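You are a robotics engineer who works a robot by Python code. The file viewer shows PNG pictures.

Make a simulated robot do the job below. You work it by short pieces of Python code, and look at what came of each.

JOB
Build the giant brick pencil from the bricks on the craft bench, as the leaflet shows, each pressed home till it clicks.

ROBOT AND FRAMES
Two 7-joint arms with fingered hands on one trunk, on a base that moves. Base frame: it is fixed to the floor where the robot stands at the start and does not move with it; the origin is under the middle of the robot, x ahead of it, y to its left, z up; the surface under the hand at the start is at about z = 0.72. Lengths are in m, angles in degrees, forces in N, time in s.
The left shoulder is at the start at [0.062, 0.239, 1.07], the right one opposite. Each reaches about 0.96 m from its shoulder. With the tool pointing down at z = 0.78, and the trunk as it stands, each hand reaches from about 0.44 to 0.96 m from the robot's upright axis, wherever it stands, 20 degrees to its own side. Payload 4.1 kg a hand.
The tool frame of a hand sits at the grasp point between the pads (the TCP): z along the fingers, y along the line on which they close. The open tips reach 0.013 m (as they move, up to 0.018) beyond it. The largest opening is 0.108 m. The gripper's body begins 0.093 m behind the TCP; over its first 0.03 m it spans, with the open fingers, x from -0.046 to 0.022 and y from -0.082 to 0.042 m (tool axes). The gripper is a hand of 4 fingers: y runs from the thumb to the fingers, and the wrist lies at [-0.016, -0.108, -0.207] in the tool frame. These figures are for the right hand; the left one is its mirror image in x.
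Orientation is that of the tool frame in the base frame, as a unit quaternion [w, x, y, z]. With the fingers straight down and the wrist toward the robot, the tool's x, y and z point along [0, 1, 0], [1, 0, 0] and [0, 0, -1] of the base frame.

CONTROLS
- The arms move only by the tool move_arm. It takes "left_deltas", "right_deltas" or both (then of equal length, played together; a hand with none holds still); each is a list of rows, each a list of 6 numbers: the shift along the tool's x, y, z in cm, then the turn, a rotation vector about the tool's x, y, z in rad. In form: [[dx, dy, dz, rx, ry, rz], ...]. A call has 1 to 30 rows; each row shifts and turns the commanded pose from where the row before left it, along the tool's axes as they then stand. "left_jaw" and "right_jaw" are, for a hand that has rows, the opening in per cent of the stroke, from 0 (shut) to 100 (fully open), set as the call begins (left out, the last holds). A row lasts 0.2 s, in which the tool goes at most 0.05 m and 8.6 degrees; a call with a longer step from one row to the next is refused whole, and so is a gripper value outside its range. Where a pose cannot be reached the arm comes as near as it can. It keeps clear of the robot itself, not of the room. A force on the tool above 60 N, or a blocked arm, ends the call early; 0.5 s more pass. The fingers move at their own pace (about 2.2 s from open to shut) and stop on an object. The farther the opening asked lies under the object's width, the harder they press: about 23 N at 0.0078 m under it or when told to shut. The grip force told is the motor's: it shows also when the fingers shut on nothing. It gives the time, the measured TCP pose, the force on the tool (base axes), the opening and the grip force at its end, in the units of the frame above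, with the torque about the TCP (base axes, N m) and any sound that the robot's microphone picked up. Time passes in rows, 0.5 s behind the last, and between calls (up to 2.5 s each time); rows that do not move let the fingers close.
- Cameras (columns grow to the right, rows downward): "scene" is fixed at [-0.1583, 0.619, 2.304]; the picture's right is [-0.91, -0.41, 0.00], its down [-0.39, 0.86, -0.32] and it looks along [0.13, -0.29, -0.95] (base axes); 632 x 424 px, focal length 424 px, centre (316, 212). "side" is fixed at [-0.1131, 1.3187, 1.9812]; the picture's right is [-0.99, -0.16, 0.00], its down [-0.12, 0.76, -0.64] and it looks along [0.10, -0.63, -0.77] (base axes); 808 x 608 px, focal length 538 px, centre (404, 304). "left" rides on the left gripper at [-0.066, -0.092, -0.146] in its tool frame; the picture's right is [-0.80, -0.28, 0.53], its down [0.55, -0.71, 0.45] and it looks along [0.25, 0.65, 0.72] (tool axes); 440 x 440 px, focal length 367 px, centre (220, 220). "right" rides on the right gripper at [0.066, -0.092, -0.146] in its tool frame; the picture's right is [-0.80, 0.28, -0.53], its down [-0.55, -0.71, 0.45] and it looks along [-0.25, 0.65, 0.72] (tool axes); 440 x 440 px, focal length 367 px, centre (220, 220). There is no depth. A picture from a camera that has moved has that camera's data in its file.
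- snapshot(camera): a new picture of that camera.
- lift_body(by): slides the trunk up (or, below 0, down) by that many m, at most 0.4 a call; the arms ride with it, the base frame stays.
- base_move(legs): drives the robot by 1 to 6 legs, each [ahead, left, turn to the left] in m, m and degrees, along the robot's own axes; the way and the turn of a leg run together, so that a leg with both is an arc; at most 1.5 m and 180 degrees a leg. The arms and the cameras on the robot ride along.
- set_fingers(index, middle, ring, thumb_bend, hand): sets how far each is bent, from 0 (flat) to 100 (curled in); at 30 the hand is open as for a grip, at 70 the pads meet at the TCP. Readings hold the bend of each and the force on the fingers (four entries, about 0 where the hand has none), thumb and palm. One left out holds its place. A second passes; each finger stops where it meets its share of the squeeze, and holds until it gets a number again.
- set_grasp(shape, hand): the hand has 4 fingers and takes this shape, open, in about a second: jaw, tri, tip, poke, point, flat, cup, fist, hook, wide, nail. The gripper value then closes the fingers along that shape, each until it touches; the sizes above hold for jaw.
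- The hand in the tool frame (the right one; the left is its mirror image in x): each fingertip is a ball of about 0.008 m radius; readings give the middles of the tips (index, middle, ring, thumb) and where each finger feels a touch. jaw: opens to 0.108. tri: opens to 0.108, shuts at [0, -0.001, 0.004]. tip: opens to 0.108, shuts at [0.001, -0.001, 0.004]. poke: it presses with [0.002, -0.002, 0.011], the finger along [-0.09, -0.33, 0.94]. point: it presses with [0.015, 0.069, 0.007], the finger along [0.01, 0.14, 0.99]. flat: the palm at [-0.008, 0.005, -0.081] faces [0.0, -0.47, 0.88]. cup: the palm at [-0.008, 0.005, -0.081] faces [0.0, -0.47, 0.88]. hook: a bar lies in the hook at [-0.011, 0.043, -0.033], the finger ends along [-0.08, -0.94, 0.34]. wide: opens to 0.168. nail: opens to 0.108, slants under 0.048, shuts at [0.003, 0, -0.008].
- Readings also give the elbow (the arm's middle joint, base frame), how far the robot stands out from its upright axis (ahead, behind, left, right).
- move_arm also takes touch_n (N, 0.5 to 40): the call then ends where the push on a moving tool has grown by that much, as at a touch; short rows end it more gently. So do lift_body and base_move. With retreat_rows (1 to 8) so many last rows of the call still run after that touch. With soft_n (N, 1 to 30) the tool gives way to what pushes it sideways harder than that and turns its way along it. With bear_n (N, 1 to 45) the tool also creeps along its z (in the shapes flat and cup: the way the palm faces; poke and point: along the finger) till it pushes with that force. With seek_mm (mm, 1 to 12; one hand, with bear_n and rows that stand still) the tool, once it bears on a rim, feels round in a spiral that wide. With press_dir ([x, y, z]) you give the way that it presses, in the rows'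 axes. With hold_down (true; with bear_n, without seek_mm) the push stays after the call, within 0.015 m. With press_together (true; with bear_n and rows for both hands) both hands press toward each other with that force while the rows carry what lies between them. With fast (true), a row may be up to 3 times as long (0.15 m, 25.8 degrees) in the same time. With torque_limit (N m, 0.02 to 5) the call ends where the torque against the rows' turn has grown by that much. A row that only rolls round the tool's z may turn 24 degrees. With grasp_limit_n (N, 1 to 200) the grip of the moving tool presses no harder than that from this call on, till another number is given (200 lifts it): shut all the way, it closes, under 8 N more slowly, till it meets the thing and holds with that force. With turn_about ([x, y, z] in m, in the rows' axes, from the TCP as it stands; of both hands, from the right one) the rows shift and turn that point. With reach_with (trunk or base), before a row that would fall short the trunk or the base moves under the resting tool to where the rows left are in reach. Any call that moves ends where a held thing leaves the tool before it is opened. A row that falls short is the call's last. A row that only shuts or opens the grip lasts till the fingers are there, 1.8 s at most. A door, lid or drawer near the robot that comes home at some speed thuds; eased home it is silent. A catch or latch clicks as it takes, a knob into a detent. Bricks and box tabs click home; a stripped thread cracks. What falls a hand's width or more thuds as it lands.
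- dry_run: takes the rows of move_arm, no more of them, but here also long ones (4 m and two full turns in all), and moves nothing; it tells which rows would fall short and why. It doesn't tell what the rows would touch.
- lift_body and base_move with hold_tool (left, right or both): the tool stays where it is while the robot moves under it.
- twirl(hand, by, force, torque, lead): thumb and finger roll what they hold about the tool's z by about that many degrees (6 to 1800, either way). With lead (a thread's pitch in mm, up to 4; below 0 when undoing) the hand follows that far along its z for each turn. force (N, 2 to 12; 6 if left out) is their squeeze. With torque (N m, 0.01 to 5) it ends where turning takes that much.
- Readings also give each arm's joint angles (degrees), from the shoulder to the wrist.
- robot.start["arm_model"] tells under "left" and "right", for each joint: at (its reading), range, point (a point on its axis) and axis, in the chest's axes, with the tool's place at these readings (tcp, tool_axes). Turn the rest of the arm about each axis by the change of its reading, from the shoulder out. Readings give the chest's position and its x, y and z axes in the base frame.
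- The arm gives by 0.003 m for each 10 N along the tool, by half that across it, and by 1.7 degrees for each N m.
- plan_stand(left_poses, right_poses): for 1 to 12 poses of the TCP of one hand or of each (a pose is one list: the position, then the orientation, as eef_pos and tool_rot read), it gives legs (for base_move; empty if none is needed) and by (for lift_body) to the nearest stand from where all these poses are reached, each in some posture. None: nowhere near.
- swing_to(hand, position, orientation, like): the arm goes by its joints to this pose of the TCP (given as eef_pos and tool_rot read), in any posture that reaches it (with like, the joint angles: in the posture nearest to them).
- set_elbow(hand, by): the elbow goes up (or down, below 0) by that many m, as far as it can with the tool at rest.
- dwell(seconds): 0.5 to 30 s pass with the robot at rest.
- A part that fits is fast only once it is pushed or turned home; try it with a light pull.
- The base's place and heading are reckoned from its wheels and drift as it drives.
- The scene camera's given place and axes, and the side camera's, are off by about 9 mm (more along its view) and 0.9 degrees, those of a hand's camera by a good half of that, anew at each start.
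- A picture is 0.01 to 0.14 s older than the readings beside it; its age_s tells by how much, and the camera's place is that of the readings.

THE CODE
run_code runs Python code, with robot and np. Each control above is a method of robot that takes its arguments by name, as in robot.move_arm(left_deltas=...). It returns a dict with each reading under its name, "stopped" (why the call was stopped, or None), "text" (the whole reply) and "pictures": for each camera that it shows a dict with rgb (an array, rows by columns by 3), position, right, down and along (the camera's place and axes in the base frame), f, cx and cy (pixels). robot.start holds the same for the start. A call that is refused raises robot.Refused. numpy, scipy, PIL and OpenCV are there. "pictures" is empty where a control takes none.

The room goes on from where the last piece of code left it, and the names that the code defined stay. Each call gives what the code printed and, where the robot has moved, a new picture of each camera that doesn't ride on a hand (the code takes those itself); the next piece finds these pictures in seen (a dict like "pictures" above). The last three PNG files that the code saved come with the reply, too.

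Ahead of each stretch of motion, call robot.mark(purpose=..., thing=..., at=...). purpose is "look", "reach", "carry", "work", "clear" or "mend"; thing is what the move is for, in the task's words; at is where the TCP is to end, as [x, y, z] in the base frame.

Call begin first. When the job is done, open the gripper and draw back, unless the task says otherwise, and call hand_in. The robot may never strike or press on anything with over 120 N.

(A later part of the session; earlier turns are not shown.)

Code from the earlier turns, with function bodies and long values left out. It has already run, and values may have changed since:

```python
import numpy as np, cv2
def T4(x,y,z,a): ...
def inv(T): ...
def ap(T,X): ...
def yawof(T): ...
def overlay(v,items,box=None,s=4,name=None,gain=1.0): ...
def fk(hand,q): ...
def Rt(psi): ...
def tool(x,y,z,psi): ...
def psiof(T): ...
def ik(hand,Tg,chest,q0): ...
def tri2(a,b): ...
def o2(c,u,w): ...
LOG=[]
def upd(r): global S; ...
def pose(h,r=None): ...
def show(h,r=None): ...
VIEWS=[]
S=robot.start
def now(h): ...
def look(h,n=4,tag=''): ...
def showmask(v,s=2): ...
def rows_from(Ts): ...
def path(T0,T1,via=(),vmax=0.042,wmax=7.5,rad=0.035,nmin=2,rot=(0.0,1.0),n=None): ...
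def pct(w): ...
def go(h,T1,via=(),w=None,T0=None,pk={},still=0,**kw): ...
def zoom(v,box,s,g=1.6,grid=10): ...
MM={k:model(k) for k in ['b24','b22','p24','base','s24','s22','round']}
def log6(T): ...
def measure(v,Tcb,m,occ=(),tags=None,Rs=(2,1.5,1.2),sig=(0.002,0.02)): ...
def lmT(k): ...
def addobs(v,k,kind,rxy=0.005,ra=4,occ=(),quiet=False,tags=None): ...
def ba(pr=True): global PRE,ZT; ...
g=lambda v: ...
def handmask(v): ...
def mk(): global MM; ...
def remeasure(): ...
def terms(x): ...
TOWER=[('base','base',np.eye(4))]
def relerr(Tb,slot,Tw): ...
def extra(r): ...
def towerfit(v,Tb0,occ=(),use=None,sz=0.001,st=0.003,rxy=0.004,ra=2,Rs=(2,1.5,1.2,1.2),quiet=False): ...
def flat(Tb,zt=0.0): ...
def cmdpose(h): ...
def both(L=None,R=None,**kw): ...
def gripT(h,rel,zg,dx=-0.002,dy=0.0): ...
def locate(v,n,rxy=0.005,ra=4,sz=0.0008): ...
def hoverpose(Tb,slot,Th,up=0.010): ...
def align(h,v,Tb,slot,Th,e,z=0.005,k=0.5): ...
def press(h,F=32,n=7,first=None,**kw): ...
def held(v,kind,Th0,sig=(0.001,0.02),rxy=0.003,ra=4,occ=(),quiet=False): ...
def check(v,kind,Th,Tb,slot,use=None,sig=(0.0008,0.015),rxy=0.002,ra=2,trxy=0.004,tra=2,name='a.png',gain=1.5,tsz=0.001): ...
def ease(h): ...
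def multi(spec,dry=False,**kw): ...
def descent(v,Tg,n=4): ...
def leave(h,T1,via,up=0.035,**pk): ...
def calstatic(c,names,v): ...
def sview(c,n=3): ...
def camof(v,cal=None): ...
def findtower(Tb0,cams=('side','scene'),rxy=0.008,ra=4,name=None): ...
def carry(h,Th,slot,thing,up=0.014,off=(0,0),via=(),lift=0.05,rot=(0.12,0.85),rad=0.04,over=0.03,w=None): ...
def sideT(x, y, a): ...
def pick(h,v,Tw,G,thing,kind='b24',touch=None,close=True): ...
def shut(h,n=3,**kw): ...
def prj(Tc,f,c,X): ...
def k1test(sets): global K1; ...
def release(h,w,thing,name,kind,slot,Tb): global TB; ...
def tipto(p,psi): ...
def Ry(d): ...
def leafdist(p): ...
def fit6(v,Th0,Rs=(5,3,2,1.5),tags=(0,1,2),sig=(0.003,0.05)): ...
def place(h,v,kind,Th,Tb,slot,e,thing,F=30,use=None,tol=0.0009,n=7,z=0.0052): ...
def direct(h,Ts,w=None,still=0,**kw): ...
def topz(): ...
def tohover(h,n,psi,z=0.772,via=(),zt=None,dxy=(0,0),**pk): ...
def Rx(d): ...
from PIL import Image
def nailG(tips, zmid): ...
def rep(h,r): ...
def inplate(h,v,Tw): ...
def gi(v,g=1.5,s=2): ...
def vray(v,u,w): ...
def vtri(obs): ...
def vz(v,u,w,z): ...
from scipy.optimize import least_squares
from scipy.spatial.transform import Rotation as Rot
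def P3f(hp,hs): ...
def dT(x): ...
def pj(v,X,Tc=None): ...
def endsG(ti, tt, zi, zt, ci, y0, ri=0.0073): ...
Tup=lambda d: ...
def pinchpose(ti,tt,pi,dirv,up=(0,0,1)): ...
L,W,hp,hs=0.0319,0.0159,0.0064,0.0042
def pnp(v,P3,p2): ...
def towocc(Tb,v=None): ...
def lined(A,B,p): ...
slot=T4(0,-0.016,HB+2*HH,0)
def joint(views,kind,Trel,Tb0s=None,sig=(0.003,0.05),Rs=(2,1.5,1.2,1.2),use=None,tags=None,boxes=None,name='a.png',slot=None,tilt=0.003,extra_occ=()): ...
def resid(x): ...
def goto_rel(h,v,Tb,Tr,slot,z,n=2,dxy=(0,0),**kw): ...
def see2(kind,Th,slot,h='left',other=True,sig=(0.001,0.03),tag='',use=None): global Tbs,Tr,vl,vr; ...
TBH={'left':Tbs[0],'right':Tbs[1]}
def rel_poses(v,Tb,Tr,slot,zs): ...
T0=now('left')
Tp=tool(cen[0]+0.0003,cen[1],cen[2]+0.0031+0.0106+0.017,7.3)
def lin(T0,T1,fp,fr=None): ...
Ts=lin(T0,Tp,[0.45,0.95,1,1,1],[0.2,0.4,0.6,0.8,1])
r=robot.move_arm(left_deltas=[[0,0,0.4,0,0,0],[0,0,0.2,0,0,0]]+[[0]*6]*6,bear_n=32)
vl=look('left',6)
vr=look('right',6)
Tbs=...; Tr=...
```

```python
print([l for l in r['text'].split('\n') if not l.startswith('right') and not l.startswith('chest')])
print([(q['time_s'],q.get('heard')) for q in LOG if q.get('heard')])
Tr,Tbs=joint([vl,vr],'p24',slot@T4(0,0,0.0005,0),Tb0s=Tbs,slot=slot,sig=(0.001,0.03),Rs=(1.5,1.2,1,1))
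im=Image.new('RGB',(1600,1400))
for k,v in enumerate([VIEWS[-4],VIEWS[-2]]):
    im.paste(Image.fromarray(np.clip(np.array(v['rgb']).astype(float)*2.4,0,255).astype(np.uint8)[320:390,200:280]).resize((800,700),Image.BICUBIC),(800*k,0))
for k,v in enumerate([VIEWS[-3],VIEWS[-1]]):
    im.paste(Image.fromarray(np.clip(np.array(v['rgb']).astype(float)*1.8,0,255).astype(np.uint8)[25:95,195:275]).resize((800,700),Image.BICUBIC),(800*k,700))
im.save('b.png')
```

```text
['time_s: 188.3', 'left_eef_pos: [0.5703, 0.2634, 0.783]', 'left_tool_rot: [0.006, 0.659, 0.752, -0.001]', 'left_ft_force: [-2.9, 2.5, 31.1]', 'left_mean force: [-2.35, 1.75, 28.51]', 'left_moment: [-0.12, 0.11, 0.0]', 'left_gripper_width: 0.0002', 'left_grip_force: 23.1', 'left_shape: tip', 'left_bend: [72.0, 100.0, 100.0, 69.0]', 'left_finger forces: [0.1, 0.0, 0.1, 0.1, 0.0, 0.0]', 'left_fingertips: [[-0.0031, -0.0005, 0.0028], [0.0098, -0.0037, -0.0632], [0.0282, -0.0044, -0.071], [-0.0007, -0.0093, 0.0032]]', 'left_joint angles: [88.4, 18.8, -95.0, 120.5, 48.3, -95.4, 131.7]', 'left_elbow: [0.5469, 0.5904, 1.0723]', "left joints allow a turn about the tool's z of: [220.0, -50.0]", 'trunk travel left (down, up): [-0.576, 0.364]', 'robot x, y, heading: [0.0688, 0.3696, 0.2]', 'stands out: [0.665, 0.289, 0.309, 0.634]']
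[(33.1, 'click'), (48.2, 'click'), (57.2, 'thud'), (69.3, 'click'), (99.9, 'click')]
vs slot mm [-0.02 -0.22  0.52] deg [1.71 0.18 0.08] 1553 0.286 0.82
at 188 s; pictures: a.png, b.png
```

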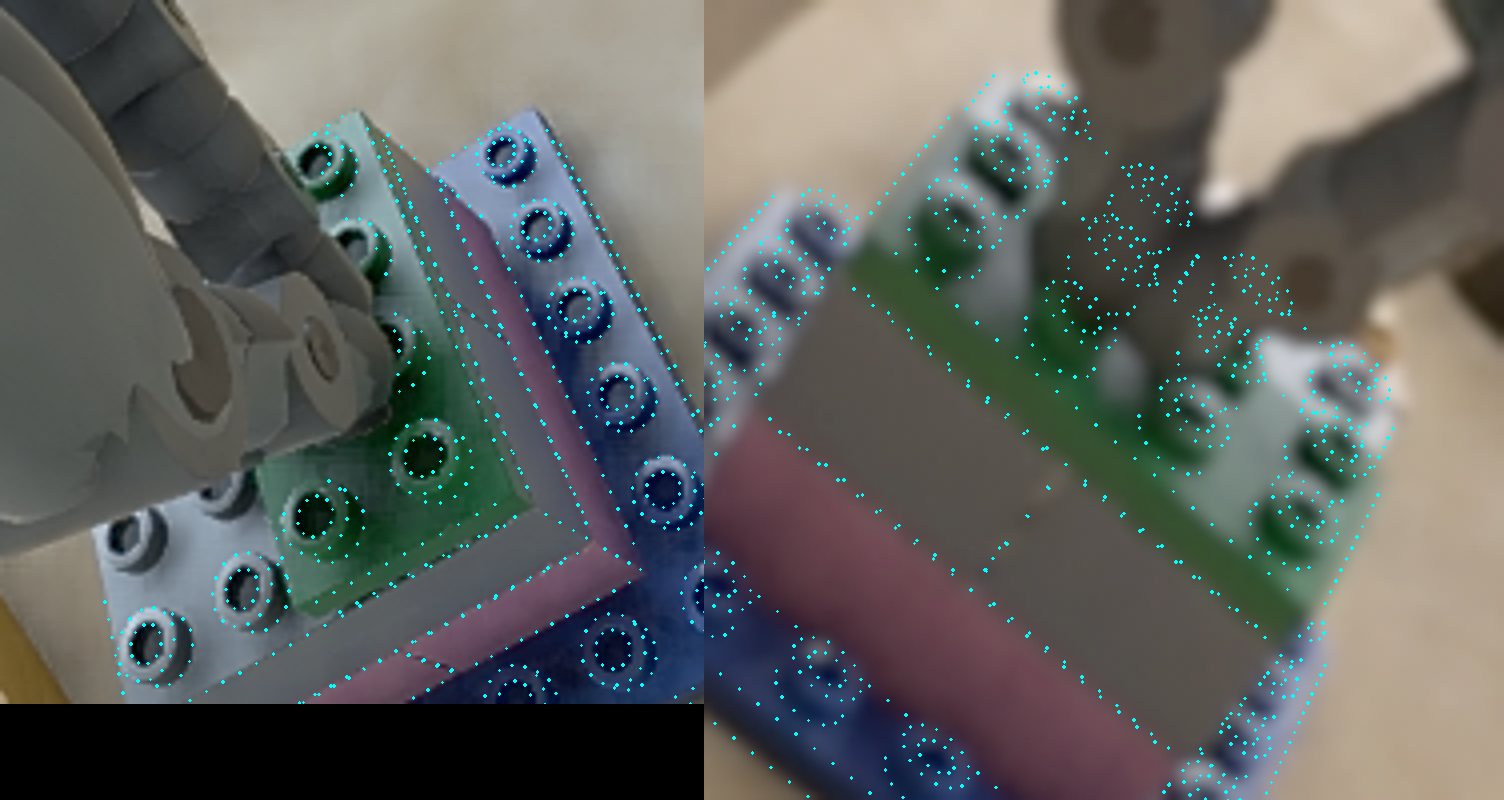

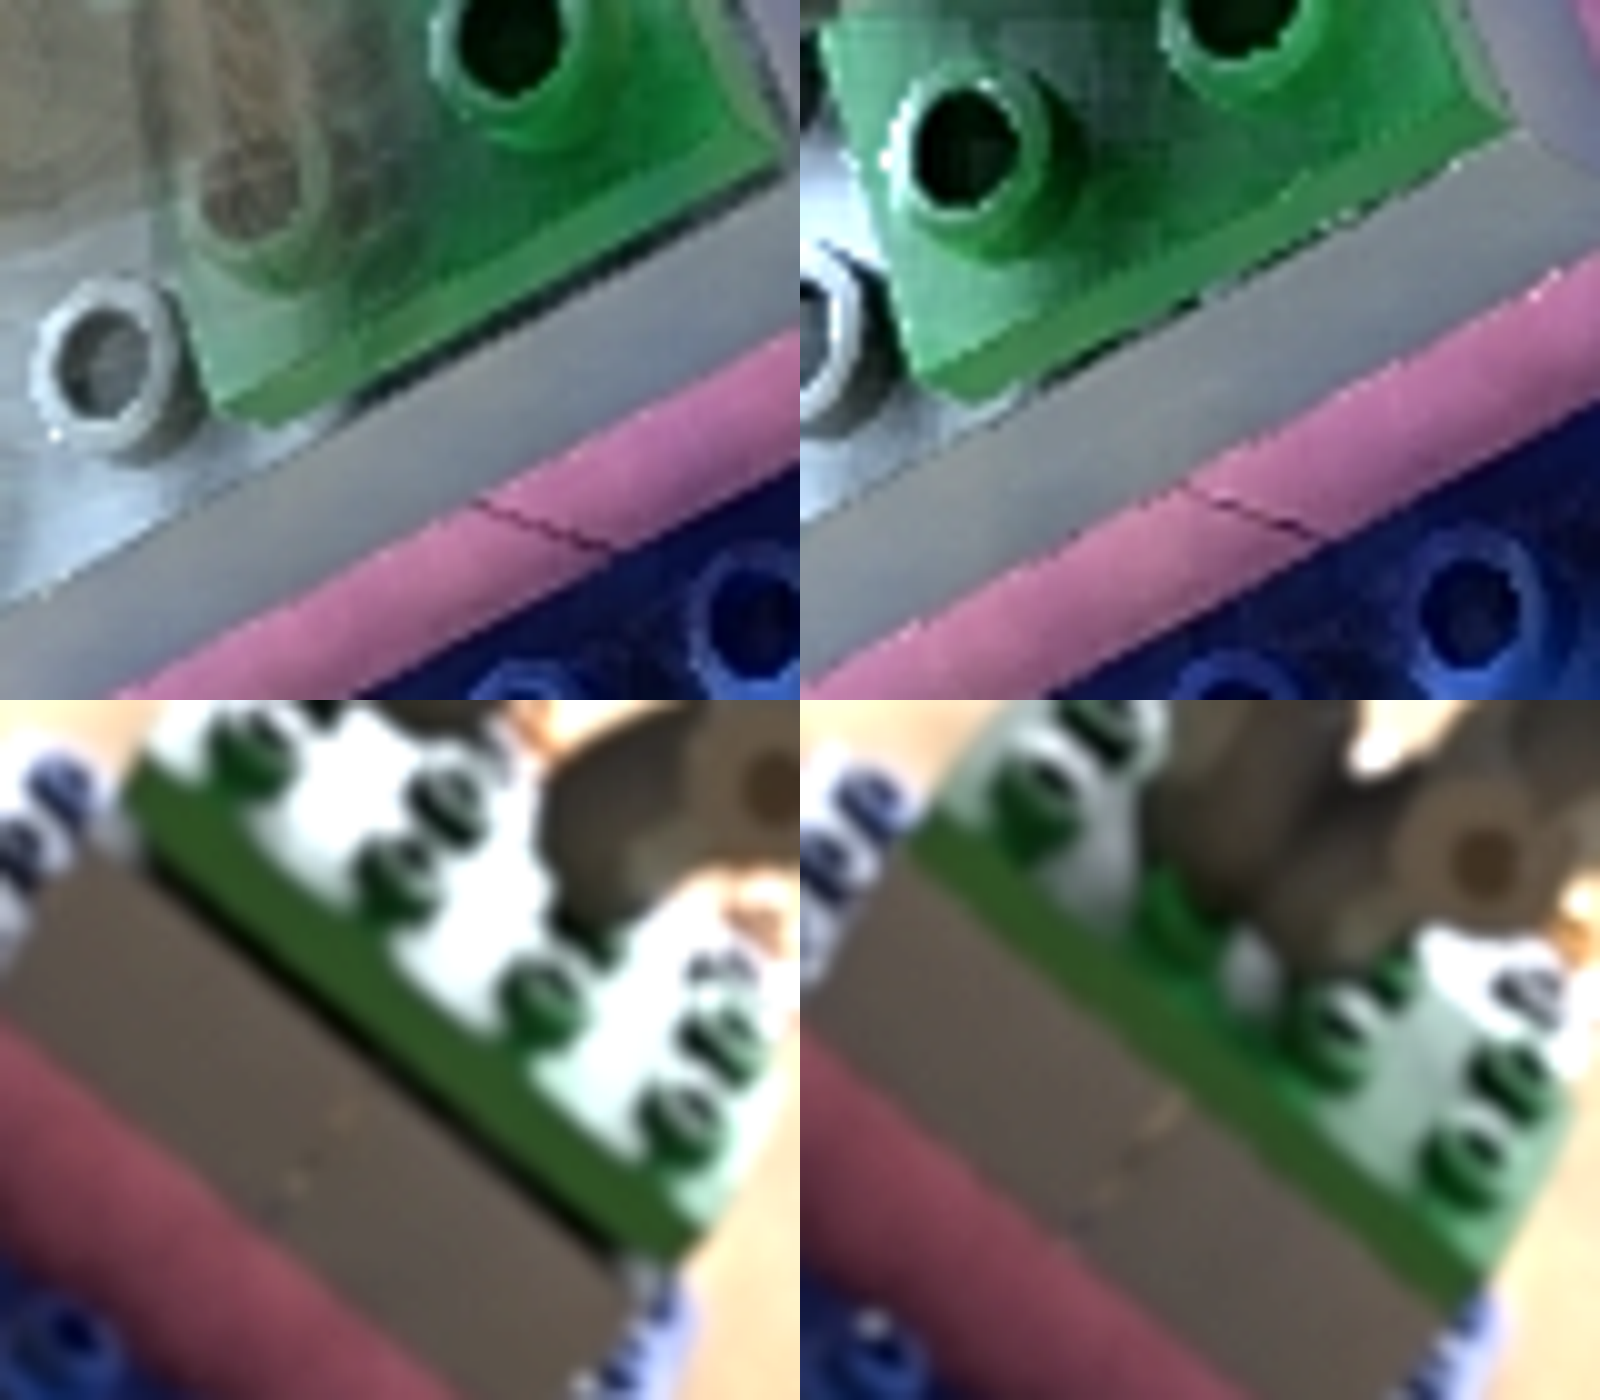

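```python
r=robot.move_arm(left_deltas=[[0]*6]*5,bear_n=43); upd(r); rep('left',r)
vl=look('left',6)
Image.fromarray(np.clip(np.array(vl['rgb']).astype(float)*2.4,0,255).astype(np.uint8)[300:400,180:300]).resize((1200,1000),Image.BICUBIC).save('b.png')
```

```text
t 189.8 None F [-5.1, 5.7, 41.2] w 0.0014 grip 5.4 
 tips [[-0.0031, -0.0005, 0.0028], [0.0094, -0.0037, -0.0557], [0.0273, -0.0062, -0.0651], [-0.0008, -0.0103, 0.0017]] 
 ff [0.0, 0.1, 0.0, 0.1, 46.8, 0.0] touch [None, None, None, [-0.0031, -0.0091, 0.008]] heard click pos [0.5713, 0.2626, 0.7835]
at 190 s; pictures: scene, side, b.png
```

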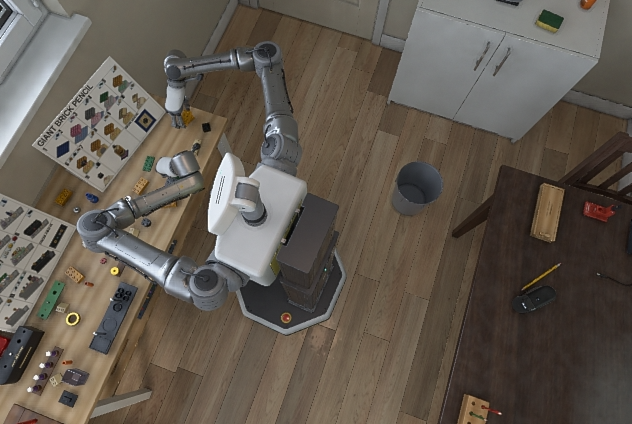

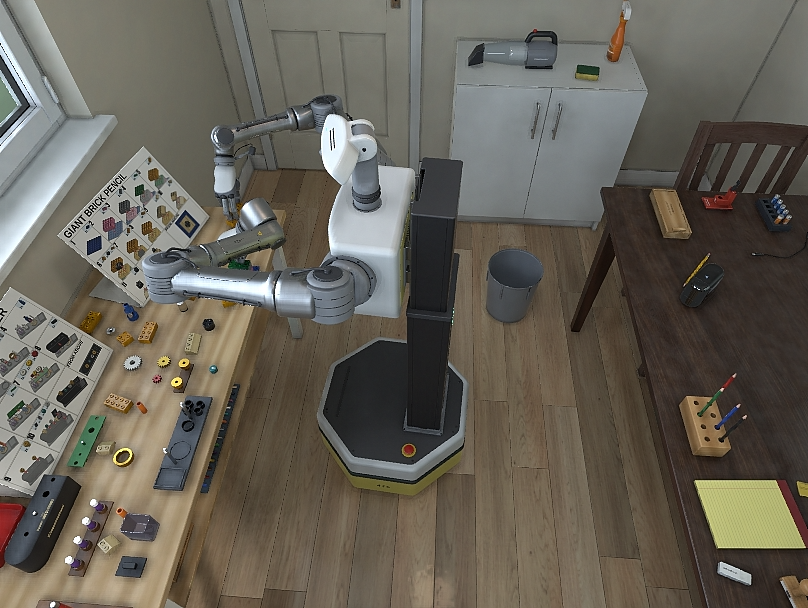

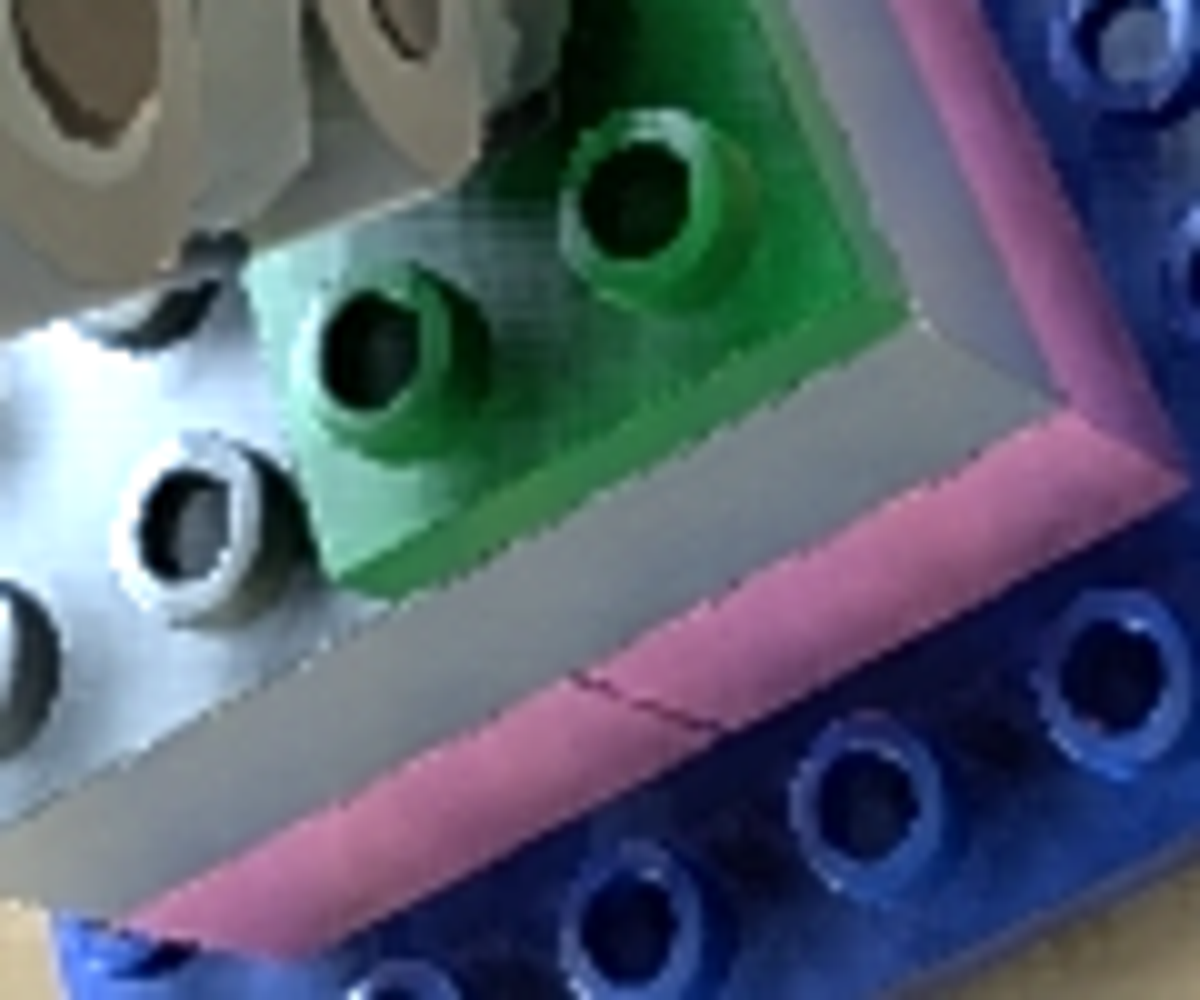

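```python
TOWER.append(('greenB','p24',slot.copy()))
robot.mark(purpose='clear',thing='green 2x4 plate',at=[0.575,0.263,0.80])
T0=cmdpose('left'); T1=now('left'); T2=T1.copy(); T2[2,3]+=0.022
print(np.round(T0[:3,3]-T1[:3,3],4))
r=direct('left',[T0,T1,T2])
r=robot.set_grasp(shape='nail',hand='left'); upd(r); rep('left',r)
def rollT(a): 
    T=np.eye(4); T[:3,:3]=Rot.from_rotvec([0,np.radians(a),0]).as_matrix(); return T
Th_=tool(0.721,0.259,0.752,9.0)@rollT(-19)
print(np.round(Th_,3))
Ls=path(now('left'),Th_,via=[(0.66,0.262,0.803)],rad=0.05,rot=(0.1,0.9),vmax=0.03)
for T in Ls: print(np.round(T[:3,3],3), np.round(ap(T,np.array([[0,-0.06,0.003]])),3))
multi({'left':(Ls+[tool(0.721,0.259,0.722,9.0)@rollT(-19)],None)},dry=True)
```

```text
[ 0.0009 -0.001  -0.0194]
left rows 2 t 190.7 pos [0.5701 0.2632 0.8059] psi 7.57 F [-0.7, -0.4, 0.0] w 0.0 stop None heard None
t 191.6 None F [0.0, 0.0, 0.0] w 0.1008 grip 0.0 
 tips [[0.0006, 0.0566, 0.0041], [0.0094, -0.0036, -0.0516], [0.0268, -0.0075, -0.0592], [0.0064, -0.0579, 0.0028]] 
 ff [0.0, 0.0, 0.0, 0.0, 0.0, 0.1] touch None heard None pos [0.5699, 0.2622, 0.8061]
[[-0.148  0.988  0.051  0.721]
 [ 0.934  0.156 -0.322  0.259]
 [-0.326  0.    -0.946  0.752]
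 [ 0.     0.     0.     1.   ]]
[0.57  0.263 0.806] [[0.51  0.255 0.803]]
[0.579 0.263 0.806] [[0.519 0.255 0.803]]
[0.601 0.263 0.805] [[0.541 0.255 0.802]]
[0.627 0.262 0.803] [[0.567 0.254 0.8  ]]
[0.652 0.262 0.797] [[0.593 0.253 0.794]]
[0.676 0.261 0.787] [[0.616 0.251 0.784]]
[0.697 0.26  0.772] [[0.638 0.25  0.769]]
[0.714 0.259 0.758] [[0.655 0.249 0.755]]
[0.721 0.259 0.752] [[0.662 0.249 0.749]]
every row is in reach
left fingertips at the last pose, as now bent (base frame): [[0.781, 0.268, 0.72], [0.713, 0.284, 0.768], [0.706, 0.303, 0.771], [0.661, 0.256, 0.719]]
at 192 s; pictures: scene, side
```

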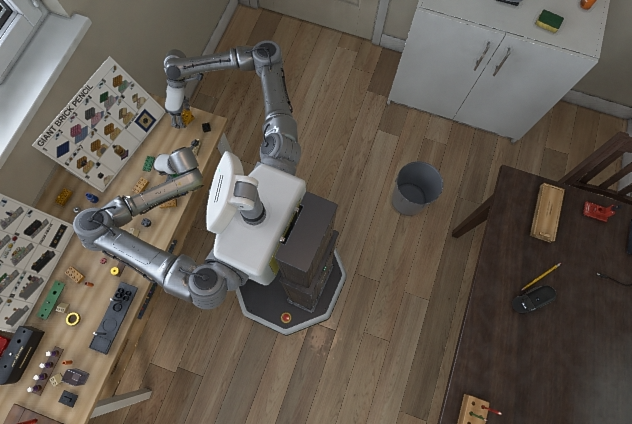

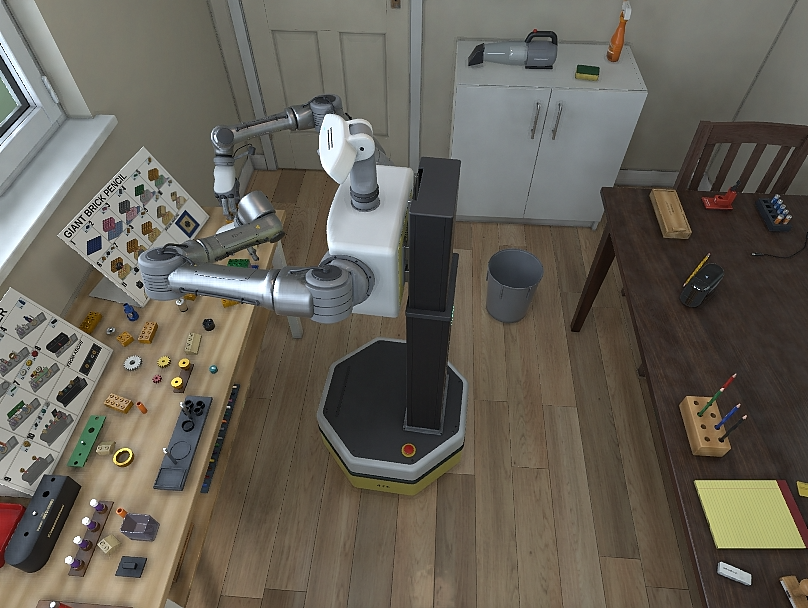

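```python
robot.mark(purpose='reach',thing='green 2x4 plate',at=[0.721,0.259,0.722])
r=multi({'left':(Ls+[Ls[-1]]*1,0.043)}); rep('left',S)
r=robot.dwell(seconds=0.5) if S['left_gripper_width']>0.046 else None
if r: upd(r); rep('left',S)
vl=look('left',6,'hover greenA')
Tw=locate(vl,'greenA2',rxy=0.008,ra=8); inplate('left',vl,Tw)
overlay(vl,[(camof(vl),Tw,MM['p24'])],box=(110,180,370,440),s=4,name='a.png',gain=1.6)
```

```text
left rows 9 t 194.0 pos [0.7197 0.2606 0.7547] err mm [-1.3  1.6  2.7] psi 9.25 tilt [  2.92 -18.04] F [0.5, -0.1, -0.5] w 0.0427 q [ 79.  26. -93. 102.  33. -69. 125.]
stop None heard None
t 194.0 None F [0.5, -0.1, -0.5] w 0.0427 grip 0.1 
 tips [[-0.0011, 0.029, -0.0077], [0.0088, -0.0042, -0.0505], [0.0268, -0.0075, -0.0592], [0.0013, -0.0302, -0.0087]] 
 ff [0.1, 0.0, 0.0, 0.0, 0.1, 0.0] touch None heard None pos [0.72, 0.2592, 0.7543]
held: in tool mm [10.62 -0.62 34.07] | world [0.7192 0.2597 0.7191] yaw 103.43 tilt [ 0. -0.] 125 0.277 0.75
tips in plate [[0.1, -29.7, 43.3], [25.4, 1.7, 80.7], [7.0, 29.1, 43.5]]
at 194 s; pictures: scene, side, a.png
```

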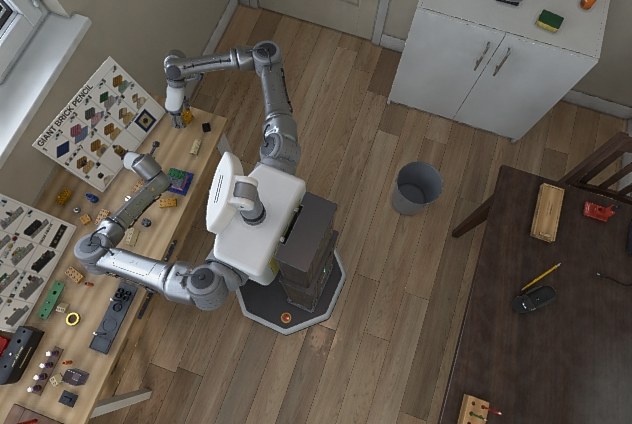

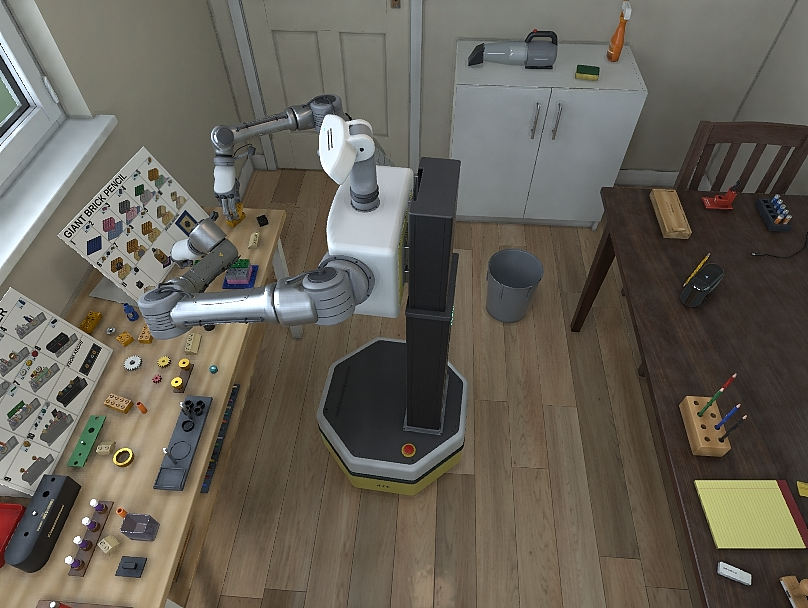

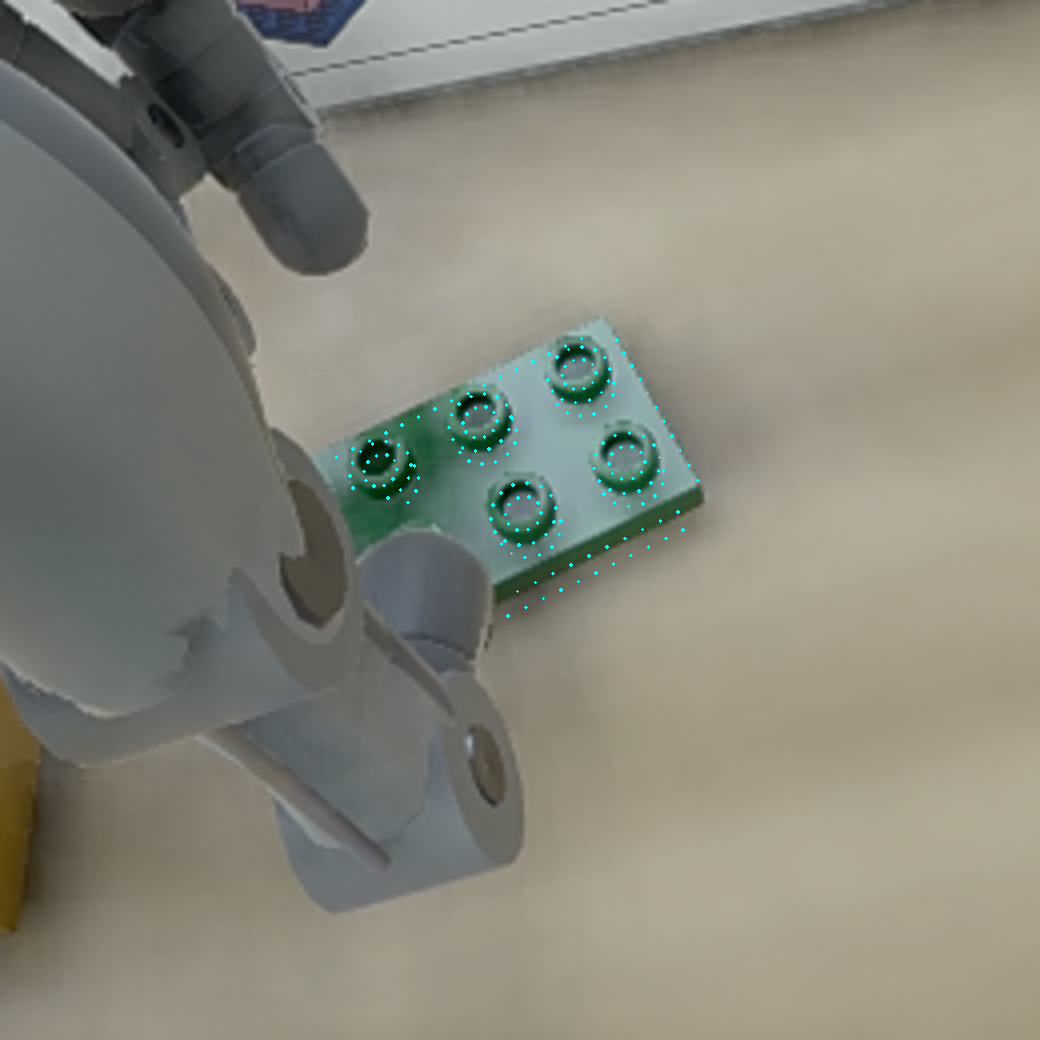

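```python
def flatfit(v,Tw,P3,p2,sz=0.001):
    def resid(x): return np.r_[(pj(v,ap(Tw@T4(x[0],x[1],x[2],np.degrees(x[3])),P3))-p2).ravel()/0.3,x[2]/sz]
    s=least_squares(resid,np.zeros(4),x_scale=[1e-3]*3+[0.01]); print(np.round(s.x,4),np.round(s.fun,1))
    return Tw@T4(s.x[0],s.x[1],s.x[2],np.degrees(s.x[3]))
P3=np.array([(x,y,hp+hs) for x,y in[(-.024,-.008),(-.024,.008),(-.008,-.008),(-.008,.008),(.008,-.008)]]+[(-L,-W,hp),(-L,W,hp),(-L,W,0)])
p2=np.array([(578,365),(623,452),(480,412),(521,503),(378,460),(603,316),(700,478),(705,503)])/4+np.array([110,180])
Tw=flatfit(vl,Tw,P3,p2)
Th=held(vl,'p24',inv(vl['tl'])@Tw,sig=(0.001,0.002),rxy=0.0001,ra=0.1); Tw2=vl['tl']@Th
print(np.round(Tw[:3,3],4),yawof(Tw)); inplate('left',vl,Tw); inplate('left',vl,Tw2)
overlay(vl,[(camof(vl),Tw,MM['p24'])],box=(170,240,300,350),s=7,name='a.png',gain=1.6)
```

```text
[-0.0004 -0.0028 -0.002   0.0109] [-3.  -0.9 -0.4 -1.7 -2.  -0.   0.1 -1.9  1.6  0.3  0.  -0.   1.9  4.3
  1.7 -0.3 -2. ]
held: in tool mm [11.09  2.48 35.62] | world [0.7223 0.2602 0.7174] yaw 103.3 tilt [0.01 0.  ] 166 0.31 0.8
[0.722  0.26   0.7171] 104.05688023129568
tips in plate [[0.2, -26.9, 45.3], [25.9, 4.2, 82.7], [7.7, 31.9, 45.5]]
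tips in plate [[0.4, -26.6, 44.9], [25.7, 4.9, 82.3], [7.2, 32.2, 45.1]]
at 194 s; pictures: a.png
```

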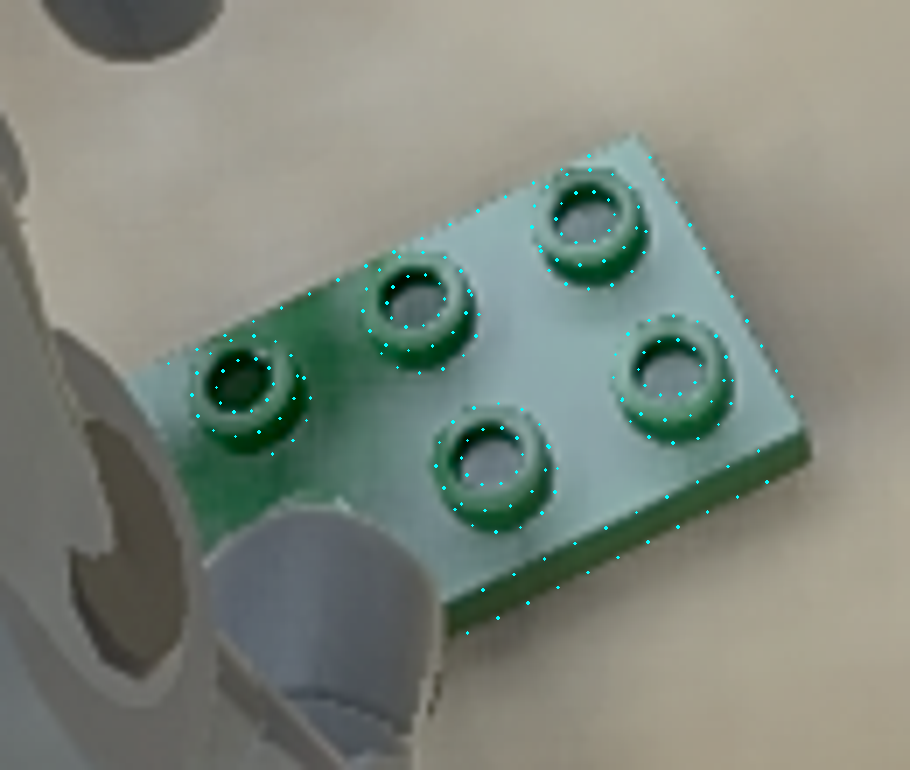

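```python
Tw=Tw2.copy()
ti,tt=np.array([-0.0014,0.029,-0.008]),np.array([0.0008,-0.030,-0.0087])
def widthpose(Tw,z,roll=19):
    # tool pose: index on the plate's -y side, thumb on +y
    R0=tool(0,0,0,yawof(Tw)-90+2.2)@rollT(-roll)
    mid=(ti+tt)/2; T=R0.copy(); T[:3,3]=np.array([Tw[0,3],Tw[1,3],z])-R0[:3,:3]@mid
    return T
Tg=widthpose(Tw,0.7193+0.0175)
print(np.round(ap(inv(Tw)@Tg,np.array([ti,tt]))*1000,1))
r=direct('left',lin(vl['tl'],Tg,[0.35,0.8,1],[0.5,1,1]))
vl=look('left',4,'near greenA')
Th=held(vl,'p24',inv(vl['tl'])@Tw,sig=(0.0015,0.002),rxy=0.0015,ra=1); Tw=vl['tl']@Th; inplate('left',vl,Tw)
overlay(vl,[(camof(vl),Tw,MM['p24'])],box=(150,210,310,370),s=6,name='a.png',gain=1.6)
```

```text
[[ -0.  -29.5  19.4]
 [  0.   29.5  19.3]]
left rows 3 t 195.0 pos [0.7244 0.2573 0.7279] psi 15.21 F [-0.3, -0.1, 0.3] w 0.0432 stop None heard None
held: in tool mm [ 6.7  -2.44  8.91] | world [0.7211 0.2599 0.7173] yaw 103.38 tilt [0.02 0.  ] 157 0.351 0.73
tips in plate [[-0.9, -31.5, 18.2], [21.4, 2.3, 55.4], [-0.2, 27.7, 18.5]]
at 195 s; pictures: scene, side, a.png
```

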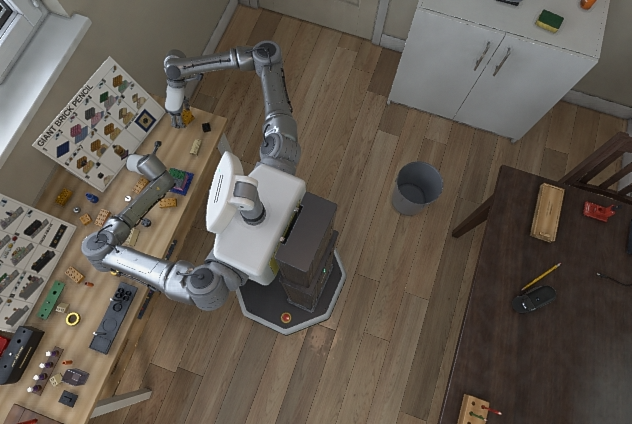

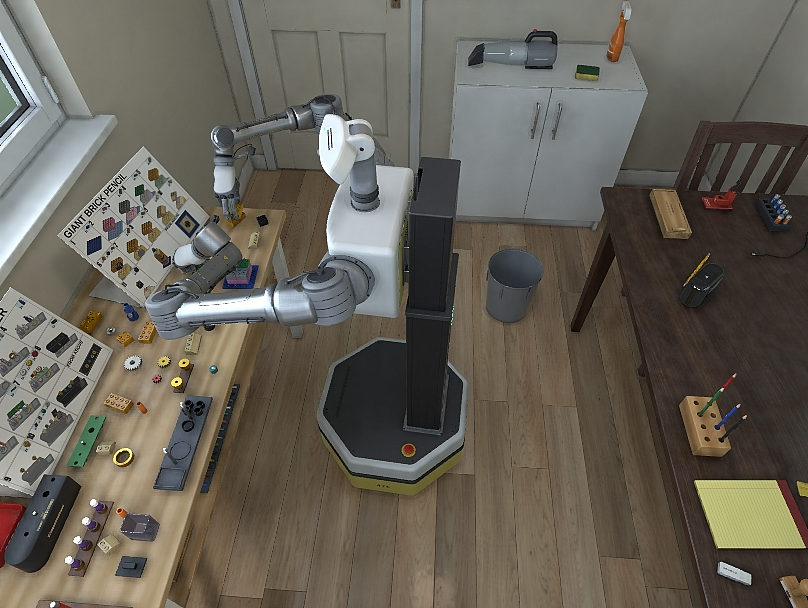

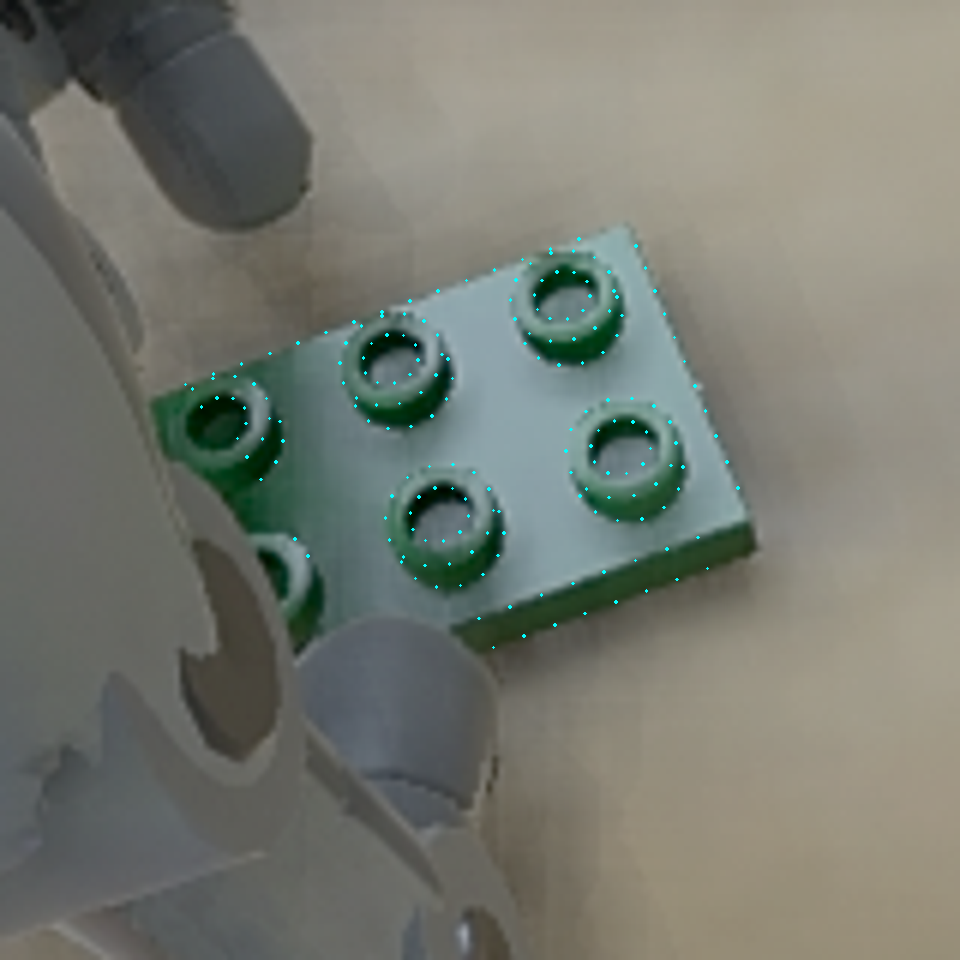

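```python
def wshift(T,d): 
    T=T.copy(); T[:3,3]+=np.array(d); return T
dxy=Tw[:3,:3]@np.array([0.0005,0.0017,0])
Ls=[vl['tl']]+[wshift(vl['tl'],dxy+np.array([0,0,-z])) for z in (0.004,0.0065,0.008,0.0095,0.011,0.0125)]
r=direct('left',Ls,touch_n=2.5); rep('left',S)
pd=[float(x) for x in now('left')[:3,:3].T@np.array([0,0,-1.0])]
r=robot.move_arm(left_deltas=[[0]*6]*2,bear_n=3.5,press_dir=pd); upd(r); rep('left',r)
vl=look('left',4,'on bench greenA')
Th=held(vl,'p24',inv(vl['tl'])@Tw,sig=(0.0015,0.002),rxy=0.0015,ra=1); Tw=vl['tl']@Th; inplate('left',vl,Tw)
```

```text
left rows 6 t 196.3 pos [0.7238 0.2576 0.7229] psi 15.2 F [-0.3, 0.0, 0.3] w 0.0434 stop stopped in row 4 (left hand): the force on the tool changed by as much as was asked; the commanded pose now lies on the row's line, as far along as the tool got heard None
t 196.3 stopped in row 4 (left hand): the force on the tool changed by as much as was asked; the commanded pose now lies on the row's line, as far along as the tool got F [-0.3, 0.0, 0.3] w 0.0434 grip 0.1 
 tips [[-0.0011, 0.029, -0.0077], [0.0088, -0.0042, -0.0505], [0.0268, -0.0075, -0.0592], [0.0013, -0.0302, -0.0087]] 
 ff [0.1, 0.1, 0.1, 0.1, 1.0, 0.1] touch [None, None, None, [0.007, -0.0252, -0.0015]] heard None pos [0.7238, 0.2574, 0.7221]
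t 197.0 None F [0.4, -0.7, 2.6] w 0.0434 grip 0.1 
 tips [[-0.0011, 0.029, -0.0077], [0.0088, -0.0042, -0.0505], [0.0268, -0.0075, -0.0592], [0.0013, -0.0302, -0.0087]] 
 ff [0.1, 0.0, 0.0, 0.1, 3.2, 0.1] touch [None, None, None, [0.0076, -0.0254, -0.0001]] heard None pos [0.724, 0.2574, 0.7223]
held: in tool mm [ 4.14 -2.55  4.94] | world [0.7209 0.2592 0.717 ] yaw 102.72 tilt [ 0.02 -0.  ] 117 0.34 0.74
tips in plate [[0.6, -31.6, 13.6], [22.5, 2.5, 50.9], [0.6, 27.7, 13.9]]
touch in plate [[3.9, 23.0, 3.7]]
at 197 s; pictures: scene, side
```

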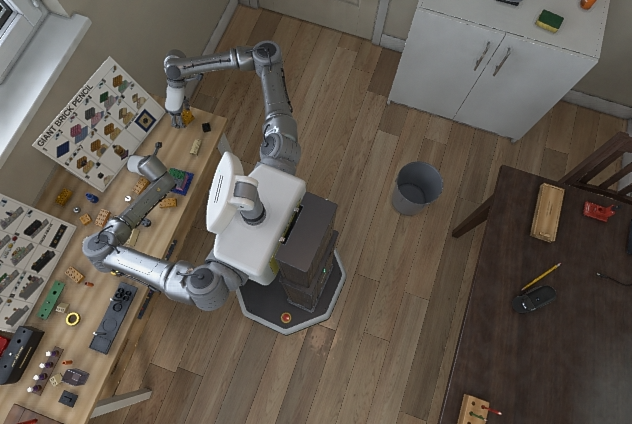

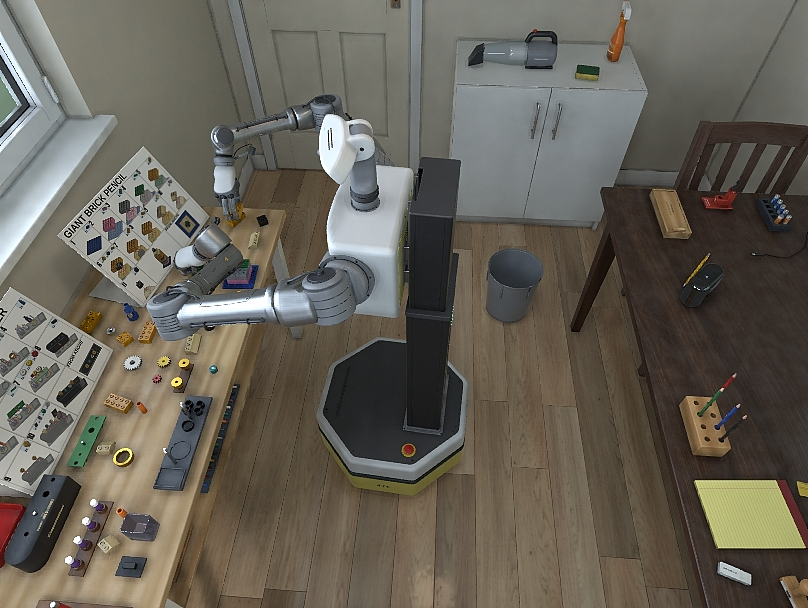

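```python
T0=now('left')
piv=ap(T0,np.array([[0.0076,-0.0254,-0.0001]]))[0]
ax=Tw[:3,0]
Rr=np.eye(4); Rr[:3,:3]=Rot.from_rotvec(ax*0.032).as_matrix(); Rr[:3,3]=piv-Rr[:3,:3]@piv
T1=Rr@T0
print(np.round(ap(T1,np.array([ti,tt]))-ap(T0,np.array([ti,tt])),4))
r=robot.move_arm(left_deltas=rows_from([T0,T1])+[[0]*6]*2,bear_n=4,press_dir=pd); upd(r); rep('left',r)
```

```text
[[ 0.0003  0.0001 -0.0018]
 [ 0.0003  0.0001  0.0001]]
t 197.7 None F [0.1, 0.9, 4.6] w 0.0438 grip 0.0 
 tips [[-0.0009, 0.0282, -0.0089], [0.0088, -0.0042, -0.0505], [0.0268, -0.0075, -0.0592], [0.0013, -0.0302, -0.0087]] 
 ff [4.1, 0.0, 0.0, 0.0, 0.6, 0.0] touch [[0.0036, 0.0255, -0.0006], None, None, [0.0065, -0.0246, -0.0004]] heard None pos [0.7242, 0.2576, 0.7219]
at 198 s; pictures: scene, side
```

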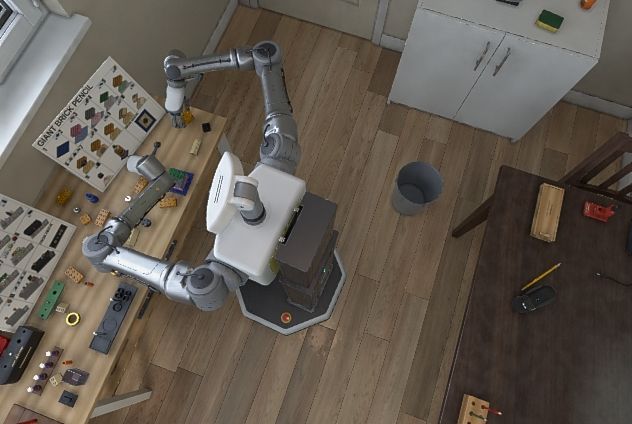

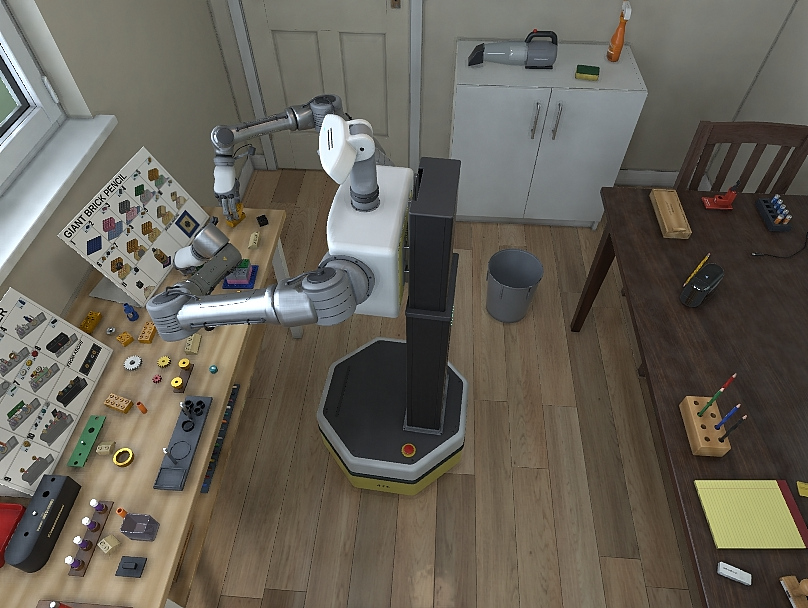

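```python
pd=[float(x) for x in now('left')[:3,:3].T@np.array([0,0,-1.0])]
r=robot.move_arm(left_deltas=[[0]*6]*4,left_jaw=0,grasp_limit_n=5,bear_n=3,press_dir=pd); upd(r); rep('left',r)
vl=look('left',4,'grip greenA')
Th=held(vl,'p24',inv(vl['tl'])@Tw@T4(0,-0.002,0,0),sig=(0.0015,0.02),rxy=0.003,ra=4); Tw=vl['tl']@Th; inplate('left',vl,Tw)
robot.mark(purpose='carry',thing='green 2x4 plate',at=[0.724,0.258,0.735])
T0=now('left')
r=direct('left',[T0,wshift(T0,(0,0,0.005)),wshift(T0,(0,0,0.013))]); rep('left',S)
vl=look('left',6,'lifted greenA')
ThL=held(vl,'p24',Th,sig=(0.002,0.08),rxy=0.002,ra=3); inplate('left',vl,vl['tl']@ThL)
overlay(vl,[(camof(vl),vl['tl']@ThL,MM['p24'])],box=(150,200,310,360),s=6,name='a.png',gain=1.6)
```

```text
t 199.0 None F [1.6, 0.4, 2.3] w 0.0281 grip 4.8 
 tips [[-0.0023, 0.0207, -0.0082], [0.0096, -0.0041, -0.0548], [0.0276, -0.0081, -0.0638], [-0.0002, -0.0205, -0.0088]] 
 ff [3.9, 0.0, 0.0, 0.0, 2.9, 0.1] touch [[-0.0006, 0.016, -0.0056], None, None, [0.0012, -0.015, -0.0047]] heard None pos [0.7237, 0.2575, 0.7216]
held: in tool mm [ 3.2  -0.57  3.25] | world [0.7222 0.2599 0.717 ] yaw 103.08 tilt [-0.12 -0.45] 107 0.346 0.72
tips in plate [[-0.5, -21.7, 11.9], [25.6, 2.7, 52.6], [0.2, 19.5, 13.2]]
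touch in plate [[0.0, -16.9, 9.1], [0.3, 14.2, 8.6]]
left rows 2 t 199.9 pos [0.7248 0.2593 0.7349] psi 15.18 F [-0.9, -0.4, 0.3] w 0.0257 stop None heard None
t 199.9 None F [-0.9, -0.4, 0.3] w 0.0257 grip 2.9 
 tips [[-0.0018, 0.0199, -0.008], [0.0092, -0.0042, -0.0589], [0.0271, -0.0058, -0.0666], [-0.0002, -0.0205, -0.0088]] 
 ff [1.6, 0.0, 0.0, 0.0, 1.5, 0.1] touch [[0.003, 0.016, -0.0007], None, None, [0.0036, -0.0151, -0.0023]] heard None pos [0.7238, 0.2584, 0.7346]
held: in tool mm [ 2.02 -1.44  4.3 ] | world [0.7232 0.2593 0.7302] yaw 98.82 tilt [-2.82  1.62] 89 0.325 0.78
tips in plate [[2.4, -22.1, 11.3], [25.4, 1.4, 58.4], [-0.3, 18.1, 14.5]]
touch in plate [[4.4, -17.3, 3.2], [1.9, 13.5, 6.8]]
at 200 s; pictures: scene, side, a.png
```

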